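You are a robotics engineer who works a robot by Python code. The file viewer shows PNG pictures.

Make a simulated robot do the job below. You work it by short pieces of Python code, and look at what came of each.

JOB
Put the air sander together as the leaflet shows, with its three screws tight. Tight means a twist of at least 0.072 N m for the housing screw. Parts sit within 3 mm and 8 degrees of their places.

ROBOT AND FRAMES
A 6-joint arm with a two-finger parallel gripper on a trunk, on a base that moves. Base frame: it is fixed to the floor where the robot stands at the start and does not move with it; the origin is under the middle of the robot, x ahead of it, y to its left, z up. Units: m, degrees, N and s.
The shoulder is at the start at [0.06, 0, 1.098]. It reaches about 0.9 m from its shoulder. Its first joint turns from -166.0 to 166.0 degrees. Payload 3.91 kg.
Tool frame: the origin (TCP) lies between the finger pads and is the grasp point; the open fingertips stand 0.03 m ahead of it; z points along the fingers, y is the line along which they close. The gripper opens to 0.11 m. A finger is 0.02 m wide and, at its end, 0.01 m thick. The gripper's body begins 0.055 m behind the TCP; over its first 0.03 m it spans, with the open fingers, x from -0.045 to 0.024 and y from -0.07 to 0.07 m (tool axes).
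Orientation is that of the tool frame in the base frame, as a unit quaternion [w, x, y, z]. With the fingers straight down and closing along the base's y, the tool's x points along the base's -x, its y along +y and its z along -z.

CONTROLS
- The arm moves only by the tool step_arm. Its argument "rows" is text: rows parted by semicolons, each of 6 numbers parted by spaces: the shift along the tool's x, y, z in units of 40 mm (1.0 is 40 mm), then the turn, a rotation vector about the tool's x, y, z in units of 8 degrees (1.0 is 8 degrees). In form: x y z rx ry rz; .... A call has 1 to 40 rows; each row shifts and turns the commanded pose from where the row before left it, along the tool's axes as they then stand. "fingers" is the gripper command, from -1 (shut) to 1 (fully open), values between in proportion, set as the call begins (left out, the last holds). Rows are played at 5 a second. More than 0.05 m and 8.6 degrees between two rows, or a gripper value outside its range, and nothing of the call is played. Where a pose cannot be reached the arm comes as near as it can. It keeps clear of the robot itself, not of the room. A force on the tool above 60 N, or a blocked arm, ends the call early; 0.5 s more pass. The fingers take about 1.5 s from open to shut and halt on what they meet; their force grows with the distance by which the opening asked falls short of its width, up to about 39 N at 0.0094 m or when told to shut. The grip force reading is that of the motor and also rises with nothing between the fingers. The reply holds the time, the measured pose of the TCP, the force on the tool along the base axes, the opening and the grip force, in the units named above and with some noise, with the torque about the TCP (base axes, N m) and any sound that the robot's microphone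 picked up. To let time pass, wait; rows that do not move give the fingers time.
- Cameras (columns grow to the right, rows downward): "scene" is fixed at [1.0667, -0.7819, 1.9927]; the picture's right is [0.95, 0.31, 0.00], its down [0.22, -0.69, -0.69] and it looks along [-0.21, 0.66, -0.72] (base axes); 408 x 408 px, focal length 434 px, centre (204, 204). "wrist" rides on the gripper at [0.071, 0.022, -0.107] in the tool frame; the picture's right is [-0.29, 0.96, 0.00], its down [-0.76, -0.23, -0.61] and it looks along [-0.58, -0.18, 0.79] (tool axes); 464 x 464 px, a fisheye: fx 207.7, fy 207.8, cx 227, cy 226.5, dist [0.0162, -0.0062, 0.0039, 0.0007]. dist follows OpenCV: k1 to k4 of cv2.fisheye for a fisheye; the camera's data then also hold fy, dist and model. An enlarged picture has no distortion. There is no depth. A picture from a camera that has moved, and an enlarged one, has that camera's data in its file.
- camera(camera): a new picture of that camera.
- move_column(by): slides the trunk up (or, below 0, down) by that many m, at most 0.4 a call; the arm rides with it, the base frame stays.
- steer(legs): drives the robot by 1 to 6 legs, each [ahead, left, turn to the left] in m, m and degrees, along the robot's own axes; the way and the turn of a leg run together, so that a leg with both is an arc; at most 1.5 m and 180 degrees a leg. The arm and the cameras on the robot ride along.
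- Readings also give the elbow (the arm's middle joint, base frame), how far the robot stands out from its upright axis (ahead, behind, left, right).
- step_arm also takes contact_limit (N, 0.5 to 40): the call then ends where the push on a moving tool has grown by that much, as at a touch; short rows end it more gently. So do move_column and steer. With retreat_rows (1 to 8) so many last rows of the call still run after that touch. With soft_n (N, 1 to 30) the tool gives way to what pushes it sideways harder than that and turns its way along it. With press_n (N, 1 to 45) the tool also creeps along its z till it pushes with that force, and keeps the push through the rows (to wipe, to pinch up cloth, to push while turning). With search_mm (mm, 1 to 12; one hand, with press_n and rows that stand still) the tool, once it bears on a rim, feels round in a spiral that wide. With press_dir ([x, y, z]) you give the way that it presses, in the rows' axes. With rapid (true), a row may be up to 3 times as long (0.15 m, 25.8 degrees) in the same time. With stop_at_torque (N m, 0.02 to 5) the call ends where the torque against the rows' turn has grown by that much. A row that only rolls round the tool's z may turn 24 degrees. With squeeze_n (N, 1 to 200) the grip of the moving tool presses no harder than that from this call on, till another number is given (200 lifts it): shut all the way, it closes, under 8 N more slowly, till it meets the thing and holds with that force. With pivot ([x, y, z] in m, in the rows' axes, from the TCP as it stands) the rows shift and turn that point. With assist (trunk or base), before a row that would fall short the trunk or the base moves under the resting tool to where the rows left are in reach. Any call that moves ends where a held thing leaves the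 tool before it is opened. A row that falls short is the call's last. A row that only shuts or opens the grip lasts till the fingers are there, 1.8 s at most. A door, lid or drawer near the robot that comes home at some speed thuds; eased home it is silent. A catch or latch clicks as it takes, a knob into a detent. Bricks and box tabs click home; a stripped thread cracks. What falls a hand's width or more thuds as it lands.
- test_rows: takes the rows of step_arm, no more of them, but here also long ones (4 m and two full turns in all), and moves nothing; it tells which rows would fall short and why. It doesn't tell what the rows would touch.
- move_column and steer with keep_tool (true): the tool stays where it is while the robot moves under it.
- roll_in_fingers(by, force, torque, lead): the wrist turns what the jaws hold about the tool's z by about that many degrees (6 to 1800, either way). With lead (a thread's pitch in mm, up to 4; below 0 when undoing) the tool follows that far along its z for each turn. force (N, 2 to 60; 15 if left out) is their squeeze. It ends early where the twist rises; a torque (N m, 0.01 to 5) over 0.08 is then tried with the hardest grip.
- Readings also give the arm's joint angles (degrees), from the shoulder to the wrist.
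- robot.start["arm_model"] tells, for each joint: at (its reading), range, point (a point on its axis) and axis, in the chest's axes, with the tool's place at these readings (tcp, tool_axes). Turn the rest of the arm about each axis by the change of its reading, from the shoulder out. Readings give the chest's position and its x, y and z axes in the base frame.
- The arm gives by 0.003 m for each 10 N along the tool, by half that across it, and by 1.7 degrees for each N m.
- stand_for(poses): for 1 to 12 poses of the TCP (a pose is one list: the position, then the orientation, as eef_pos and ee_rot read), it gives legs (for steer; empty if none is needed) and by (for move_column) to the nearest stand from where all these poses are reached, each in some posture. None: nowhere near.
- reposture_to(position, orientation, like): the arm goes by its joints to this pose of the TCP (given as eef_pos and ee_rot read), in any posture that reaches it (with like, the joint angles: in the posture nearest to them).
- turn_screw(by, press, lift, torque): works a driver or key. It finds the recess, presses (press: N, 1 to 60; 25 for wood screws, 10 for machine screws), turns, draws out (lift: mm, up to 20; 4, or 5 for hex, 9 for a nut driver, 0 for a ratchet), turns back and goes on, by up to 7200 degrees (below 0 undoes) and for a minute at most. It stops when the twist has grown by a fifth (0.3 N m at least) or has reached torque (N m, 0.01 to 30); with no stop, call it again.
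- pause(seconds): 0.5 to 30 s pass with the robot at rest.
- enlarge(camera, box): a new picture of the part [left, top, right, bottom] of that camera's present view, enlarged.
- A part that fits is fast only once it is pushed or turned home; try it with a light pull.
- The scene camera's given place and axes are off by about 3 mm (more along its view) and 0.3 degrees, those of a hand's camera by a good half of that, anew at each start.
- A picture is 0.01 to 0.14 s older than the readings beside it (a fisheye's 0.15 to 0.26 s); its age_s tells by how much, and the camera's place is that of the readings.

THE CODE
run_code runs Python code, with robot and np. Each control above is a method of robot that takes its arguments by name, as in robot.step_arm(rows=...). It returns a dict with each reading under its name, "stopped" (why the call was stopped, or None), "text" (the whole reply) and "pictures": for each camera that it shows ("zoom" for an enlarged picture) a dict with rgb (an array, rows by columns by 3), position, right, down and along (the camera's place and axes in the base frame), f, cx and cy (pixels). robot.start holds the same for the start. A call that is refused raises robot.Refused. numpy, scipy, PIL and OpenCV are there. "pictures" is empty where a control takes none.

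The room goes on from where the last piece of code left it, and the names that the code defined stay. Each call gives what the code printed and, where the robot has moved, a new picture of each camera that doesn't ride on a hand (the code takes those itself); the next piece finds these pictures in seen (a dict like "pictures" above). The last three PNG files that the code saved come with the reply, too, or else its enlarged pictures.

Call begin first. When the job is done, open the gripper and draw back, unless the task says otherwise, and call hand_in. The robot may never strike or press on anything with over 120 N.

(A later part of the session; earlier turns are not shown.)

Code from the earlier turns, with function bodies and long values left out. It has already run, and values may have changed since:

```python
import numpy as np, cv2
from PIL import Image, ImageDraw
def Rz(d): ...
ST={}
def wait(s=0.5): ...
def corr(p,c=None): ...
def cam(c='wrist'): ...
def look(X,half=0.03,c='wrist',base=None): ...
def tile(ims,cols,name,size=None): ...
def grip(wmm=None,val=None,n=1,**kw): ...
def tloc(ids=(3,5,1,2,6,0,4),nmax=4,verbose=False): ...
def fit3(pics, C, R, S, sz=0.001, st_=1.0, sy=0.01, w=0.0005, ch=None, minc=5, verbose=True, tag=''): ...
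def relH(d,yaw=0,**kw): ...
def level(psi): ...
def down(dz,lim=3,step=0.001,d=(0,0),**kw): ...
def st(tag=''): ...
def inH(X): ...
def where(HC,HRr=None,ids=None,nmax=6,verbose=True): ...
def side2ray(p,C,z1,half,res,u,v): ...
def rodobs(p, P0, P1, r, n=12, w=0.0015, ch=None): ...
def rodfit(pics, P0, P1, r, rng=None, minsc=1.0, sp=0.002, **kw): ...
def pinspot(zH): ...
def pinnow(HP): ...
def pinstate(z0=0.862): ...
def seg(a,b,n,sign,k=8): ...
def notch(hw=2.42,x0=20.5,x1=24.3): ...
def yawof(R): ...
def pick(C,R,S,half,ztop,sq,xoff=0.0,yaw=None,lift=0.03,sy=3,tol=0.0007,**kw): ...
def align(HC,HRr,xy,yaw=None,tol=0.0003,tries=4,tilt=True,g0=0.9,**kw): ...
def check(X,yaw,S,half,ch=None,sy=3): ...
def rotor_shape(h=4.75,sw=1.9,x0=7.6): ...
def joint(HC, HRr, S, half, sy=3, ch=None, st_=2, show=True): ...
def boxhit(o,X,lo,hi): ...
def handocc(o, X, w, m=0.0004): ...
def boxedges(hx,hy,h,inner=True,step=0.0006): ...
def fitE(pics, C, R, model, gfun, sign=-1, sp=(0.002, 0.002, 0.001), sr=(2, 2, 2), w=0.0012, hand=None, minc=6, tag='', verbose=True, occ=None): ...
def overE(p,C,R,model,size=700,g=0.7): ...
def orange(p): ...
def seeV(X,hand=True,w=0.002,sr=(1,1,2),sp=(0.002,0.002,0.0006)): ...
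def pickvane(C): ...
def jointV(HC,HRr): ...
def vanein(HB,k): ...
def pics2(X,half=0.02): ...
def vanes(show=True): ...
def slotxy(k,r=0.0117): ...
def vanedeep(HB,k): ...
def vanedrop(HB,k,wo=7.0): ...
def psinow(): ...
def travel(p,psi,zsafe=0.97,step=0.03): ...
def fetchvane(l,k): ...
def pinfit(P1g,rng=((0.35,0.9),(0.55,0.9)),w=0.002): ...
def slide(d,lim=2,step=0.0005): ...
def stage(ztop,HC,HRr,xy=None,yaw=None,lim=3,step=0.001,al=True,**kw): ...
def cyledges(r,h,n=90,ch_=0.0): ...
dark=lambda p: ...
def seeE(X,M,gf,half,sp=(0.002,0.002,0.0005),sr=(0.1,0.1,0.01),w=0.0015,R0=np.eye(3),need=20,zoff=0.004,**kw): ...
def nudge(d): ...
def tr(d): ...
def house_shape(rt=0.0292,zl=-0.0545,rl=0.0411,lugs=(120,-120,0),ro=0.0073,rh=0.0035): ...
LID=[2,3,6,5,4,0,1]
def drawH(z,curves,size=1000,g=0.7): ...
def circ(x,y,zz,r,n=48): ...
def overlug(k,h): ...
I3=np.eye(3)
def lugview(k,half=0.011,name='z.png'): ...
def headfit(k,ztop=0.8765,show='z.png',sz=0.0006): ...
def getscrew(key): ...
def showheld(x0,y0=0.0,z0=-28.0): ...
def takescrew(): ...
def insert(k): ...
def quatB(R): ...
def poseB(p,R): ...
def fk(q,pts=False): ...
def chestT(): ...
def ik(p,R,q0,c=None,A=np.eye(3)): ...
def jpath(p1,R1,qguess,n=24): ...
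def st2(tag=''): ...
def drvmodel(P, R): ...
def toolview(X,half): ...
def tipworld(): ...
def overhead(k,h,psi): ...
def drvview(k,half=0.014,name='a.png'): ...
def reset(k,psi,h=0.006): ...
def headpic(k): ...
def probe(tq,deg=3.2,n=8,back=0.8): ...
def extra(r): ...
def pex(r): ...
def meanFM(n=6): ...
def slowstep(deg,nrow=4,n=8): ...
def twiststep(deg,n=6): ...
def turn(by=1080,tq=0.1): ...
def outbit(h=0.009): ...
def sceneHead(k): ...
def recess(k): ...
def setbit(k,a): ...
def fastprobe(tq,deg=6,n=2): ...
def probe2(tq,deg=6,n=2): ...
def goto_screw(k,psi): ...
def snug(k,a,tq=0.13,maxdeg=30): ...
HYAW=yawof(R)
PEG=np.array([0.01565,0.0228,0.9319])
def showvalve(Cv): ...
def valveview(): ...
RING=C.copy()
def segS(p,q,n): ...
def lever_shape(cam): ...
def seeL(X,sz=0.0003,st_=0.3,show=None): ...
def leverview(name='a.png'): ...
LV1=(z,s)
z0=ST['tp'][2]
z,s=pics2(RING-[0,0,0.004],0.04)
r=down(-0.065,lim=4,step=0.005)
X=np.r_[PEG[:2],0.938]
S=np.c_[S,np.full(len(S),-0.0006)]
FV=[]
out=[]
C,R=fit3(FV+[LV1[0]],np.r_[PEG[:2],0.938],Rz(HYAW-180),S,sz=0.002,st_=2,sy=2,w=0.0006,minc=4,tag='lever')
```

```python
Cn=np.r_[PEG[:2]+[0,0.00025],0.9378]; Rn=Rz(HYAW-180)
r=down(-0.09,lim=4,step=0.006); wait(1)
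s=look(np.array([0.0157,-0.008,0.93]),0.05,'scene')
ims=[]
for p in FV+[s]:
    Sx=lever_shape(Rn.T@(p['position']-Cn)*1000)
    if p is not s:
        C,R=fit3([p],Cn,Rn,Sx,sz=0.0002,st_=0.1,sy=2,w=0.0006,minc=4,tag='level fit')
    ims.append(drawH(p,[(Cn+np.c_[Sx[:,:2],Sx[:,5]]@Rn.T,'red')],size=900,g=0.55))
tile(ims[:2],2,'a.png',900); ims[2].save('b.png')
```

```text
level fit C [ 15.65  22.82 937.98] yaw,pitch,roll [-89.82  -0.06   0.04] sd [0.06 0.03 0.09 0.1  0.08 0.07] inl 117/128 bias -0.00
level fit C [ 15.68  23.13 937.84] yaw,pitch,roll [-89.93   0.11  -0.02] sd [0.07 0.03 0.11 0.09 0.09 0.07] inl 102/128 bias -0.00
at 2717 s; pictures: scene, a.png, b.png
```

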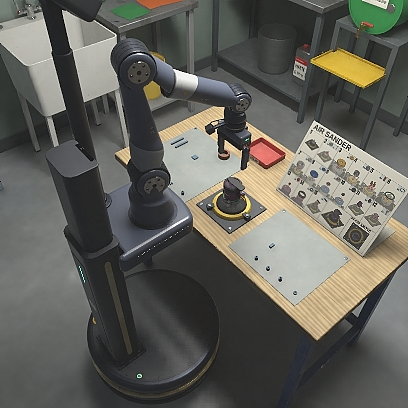

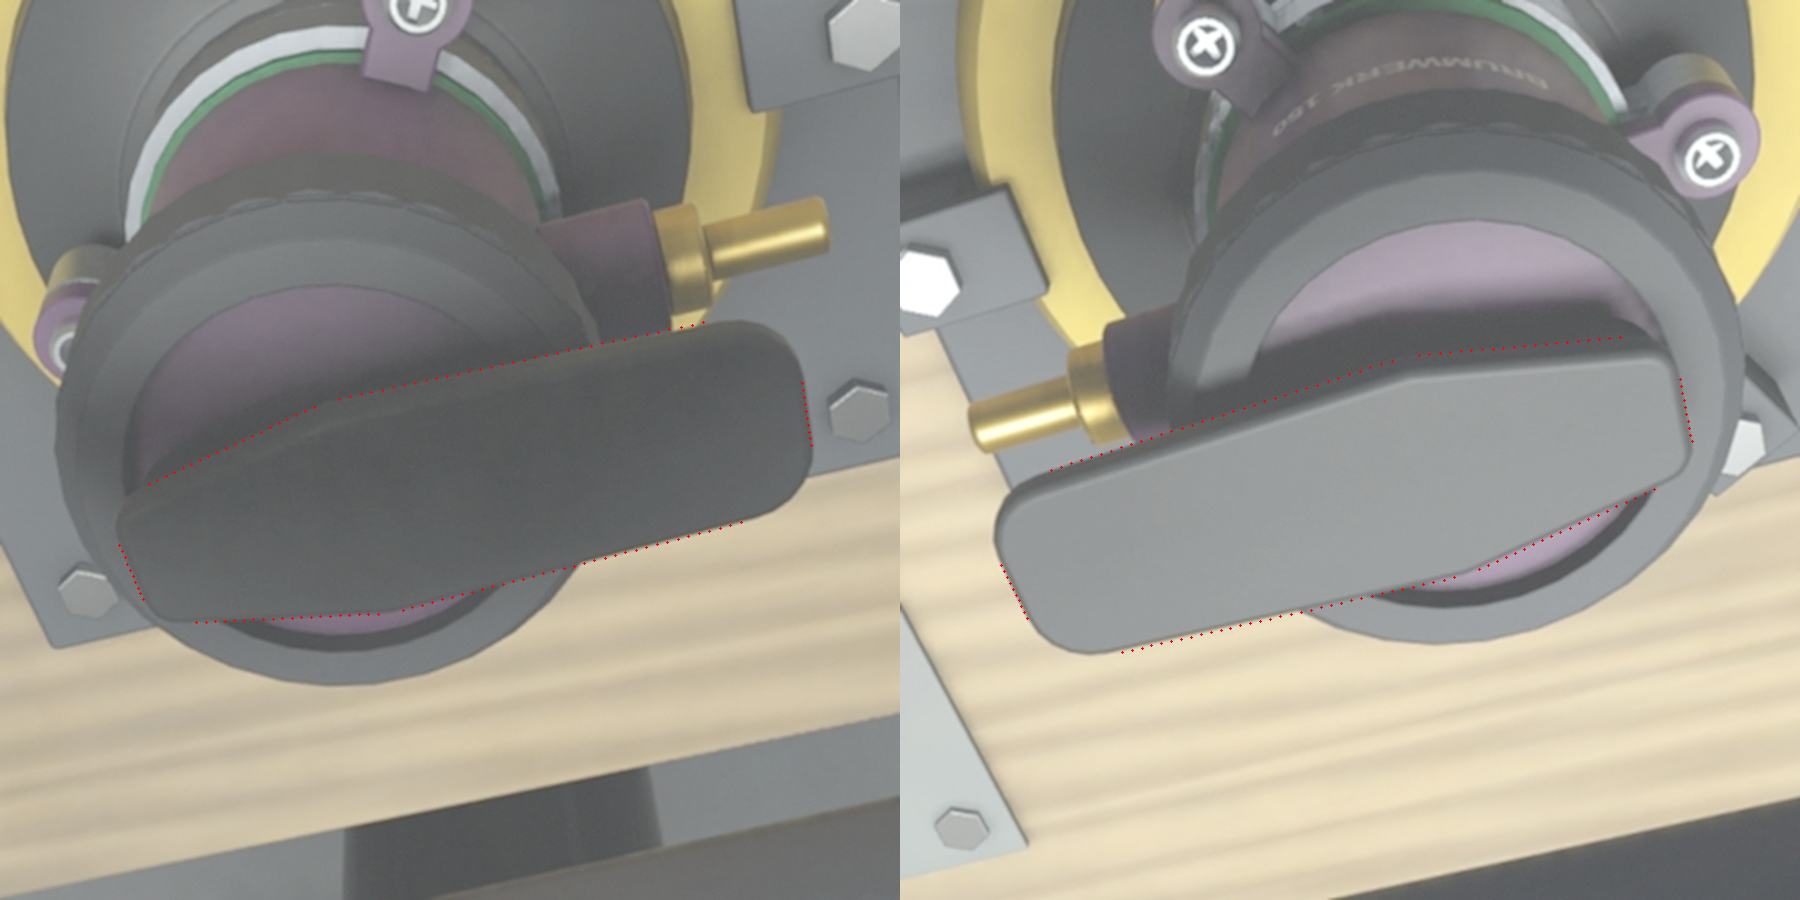

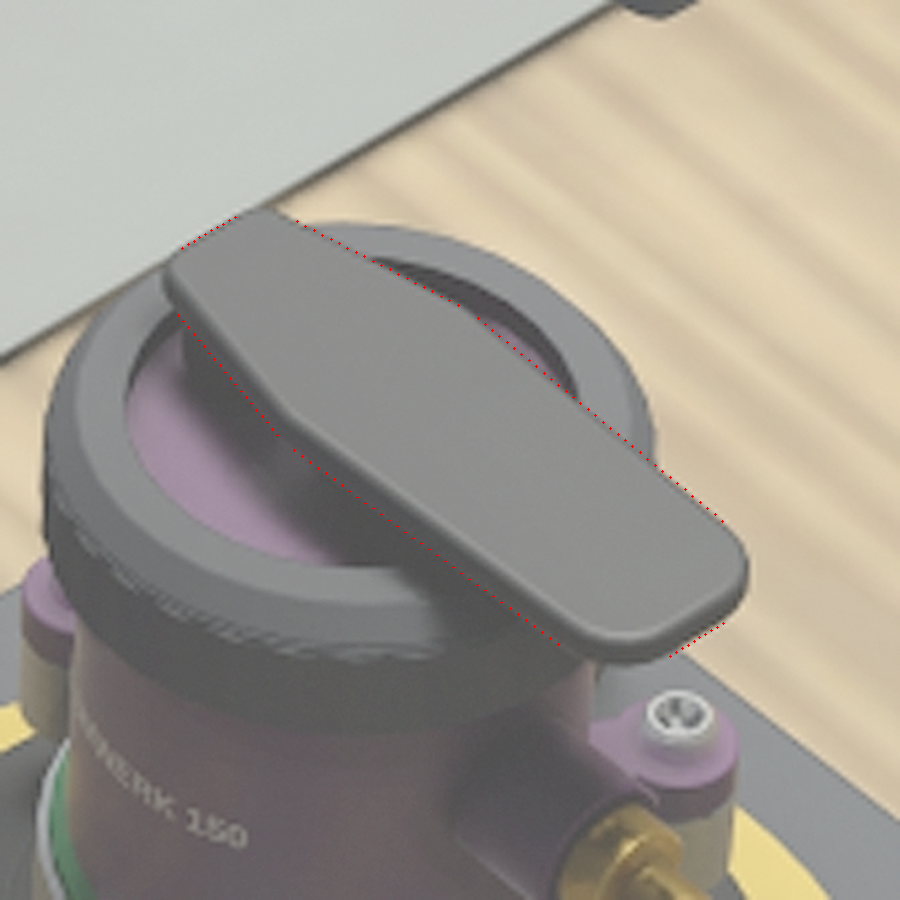

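```python
grip(val=1,squeeze_n=200); wait(1)
travel([-0.09,0.36,1.15],0,zsafe=1.15); wait(1); st()
s=cam('scene'); s0=robot.start['pictures']['scene']['rgb']
box=(100,90,408,350)
tile([Image.fromarray(s0).crop(box).resize((924,924*260//308),Image.LANCZOS).crop((0,0,924,924)),Image.fromarray(s['rgb']).crop(box).resize((924,924*260//308),Image.LANCZOS).crop((0,0,924,924))],2,'a.png',924)
z=look(np.array([0.016,0.0,0.87]),0.11,'scene'); Image.fromarray(z['rgb']).resize((816,816),Image.LANCZOS).save('s.png')
```

```text
t=2725 p [ -89.6  359.7 1150.9] ypr [-0.1 -0.4  0.2] F [-0.1 -0.1 -0.2] M [ 0.02  0.02 -0.01] w=109.9 gf 0.1
at 2725 s; pictures: scene, a.png, s.png
```

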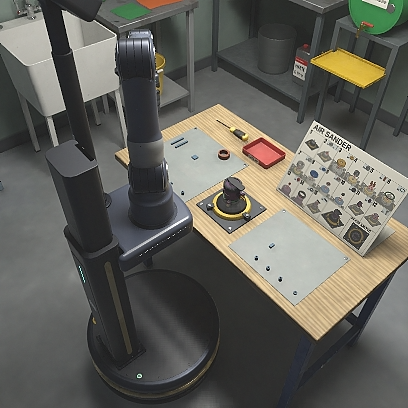

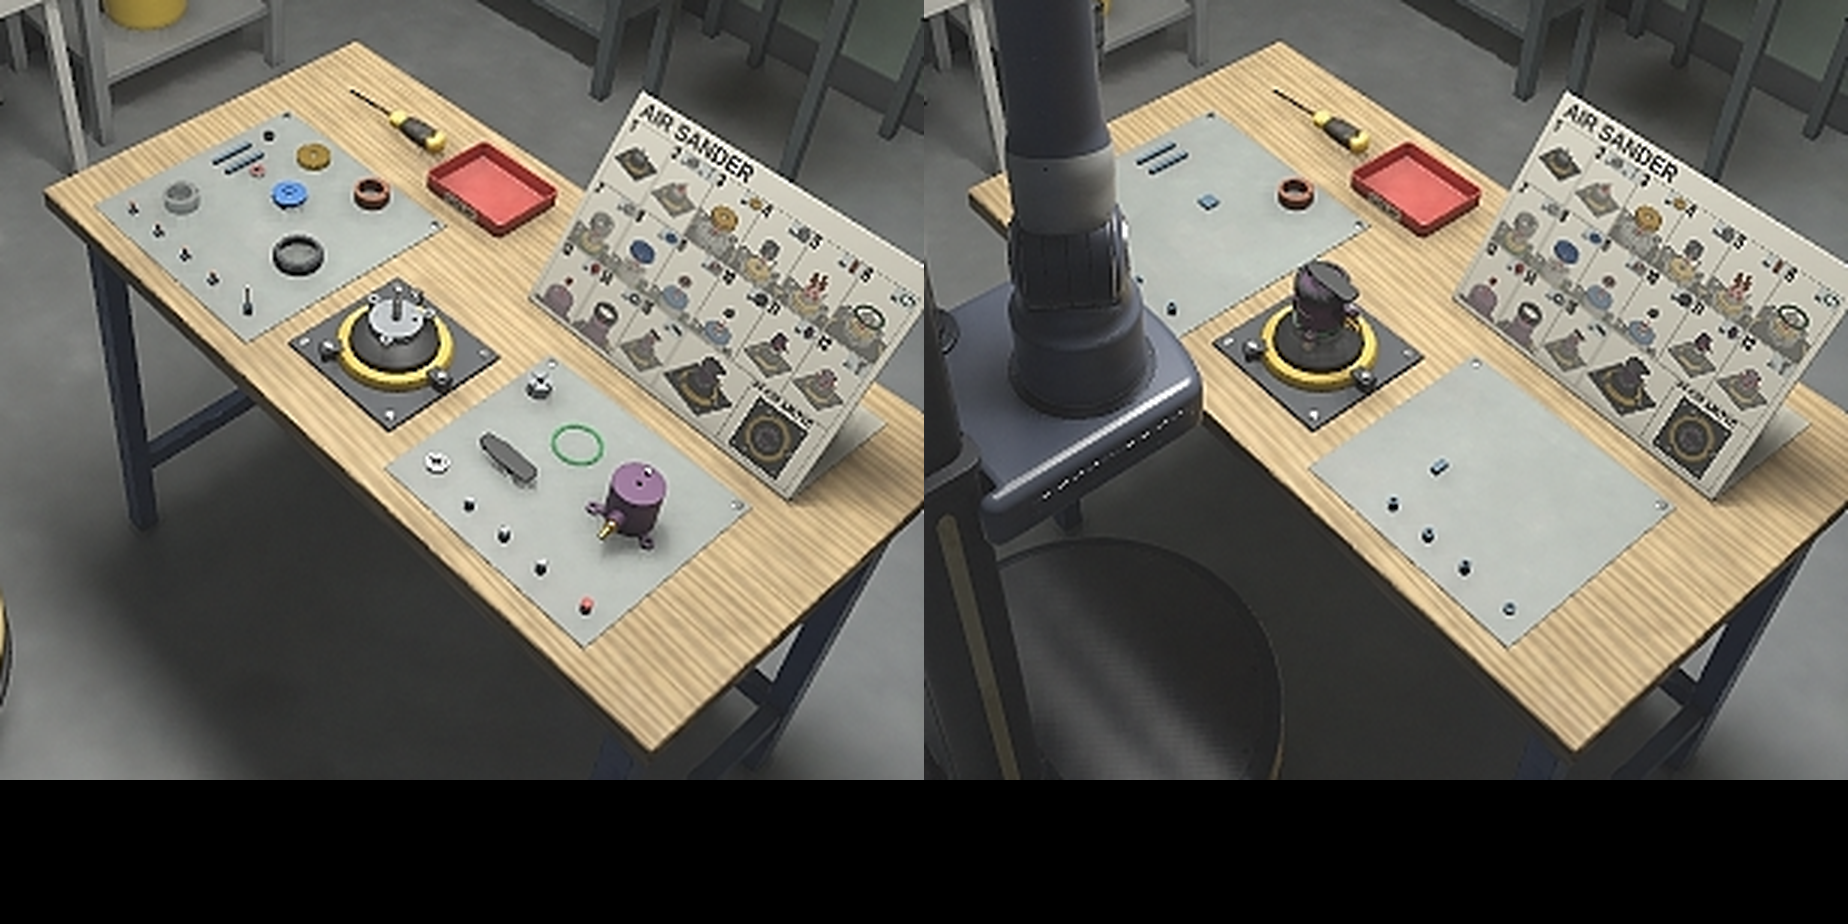

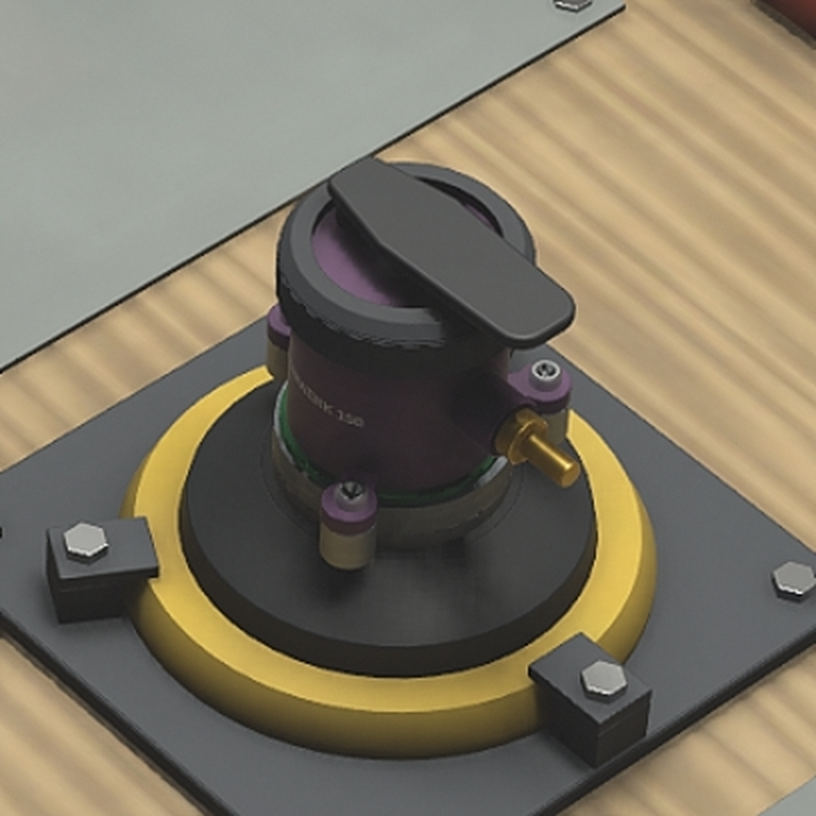

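Request:
hand_in()

```text
Handed in.
```

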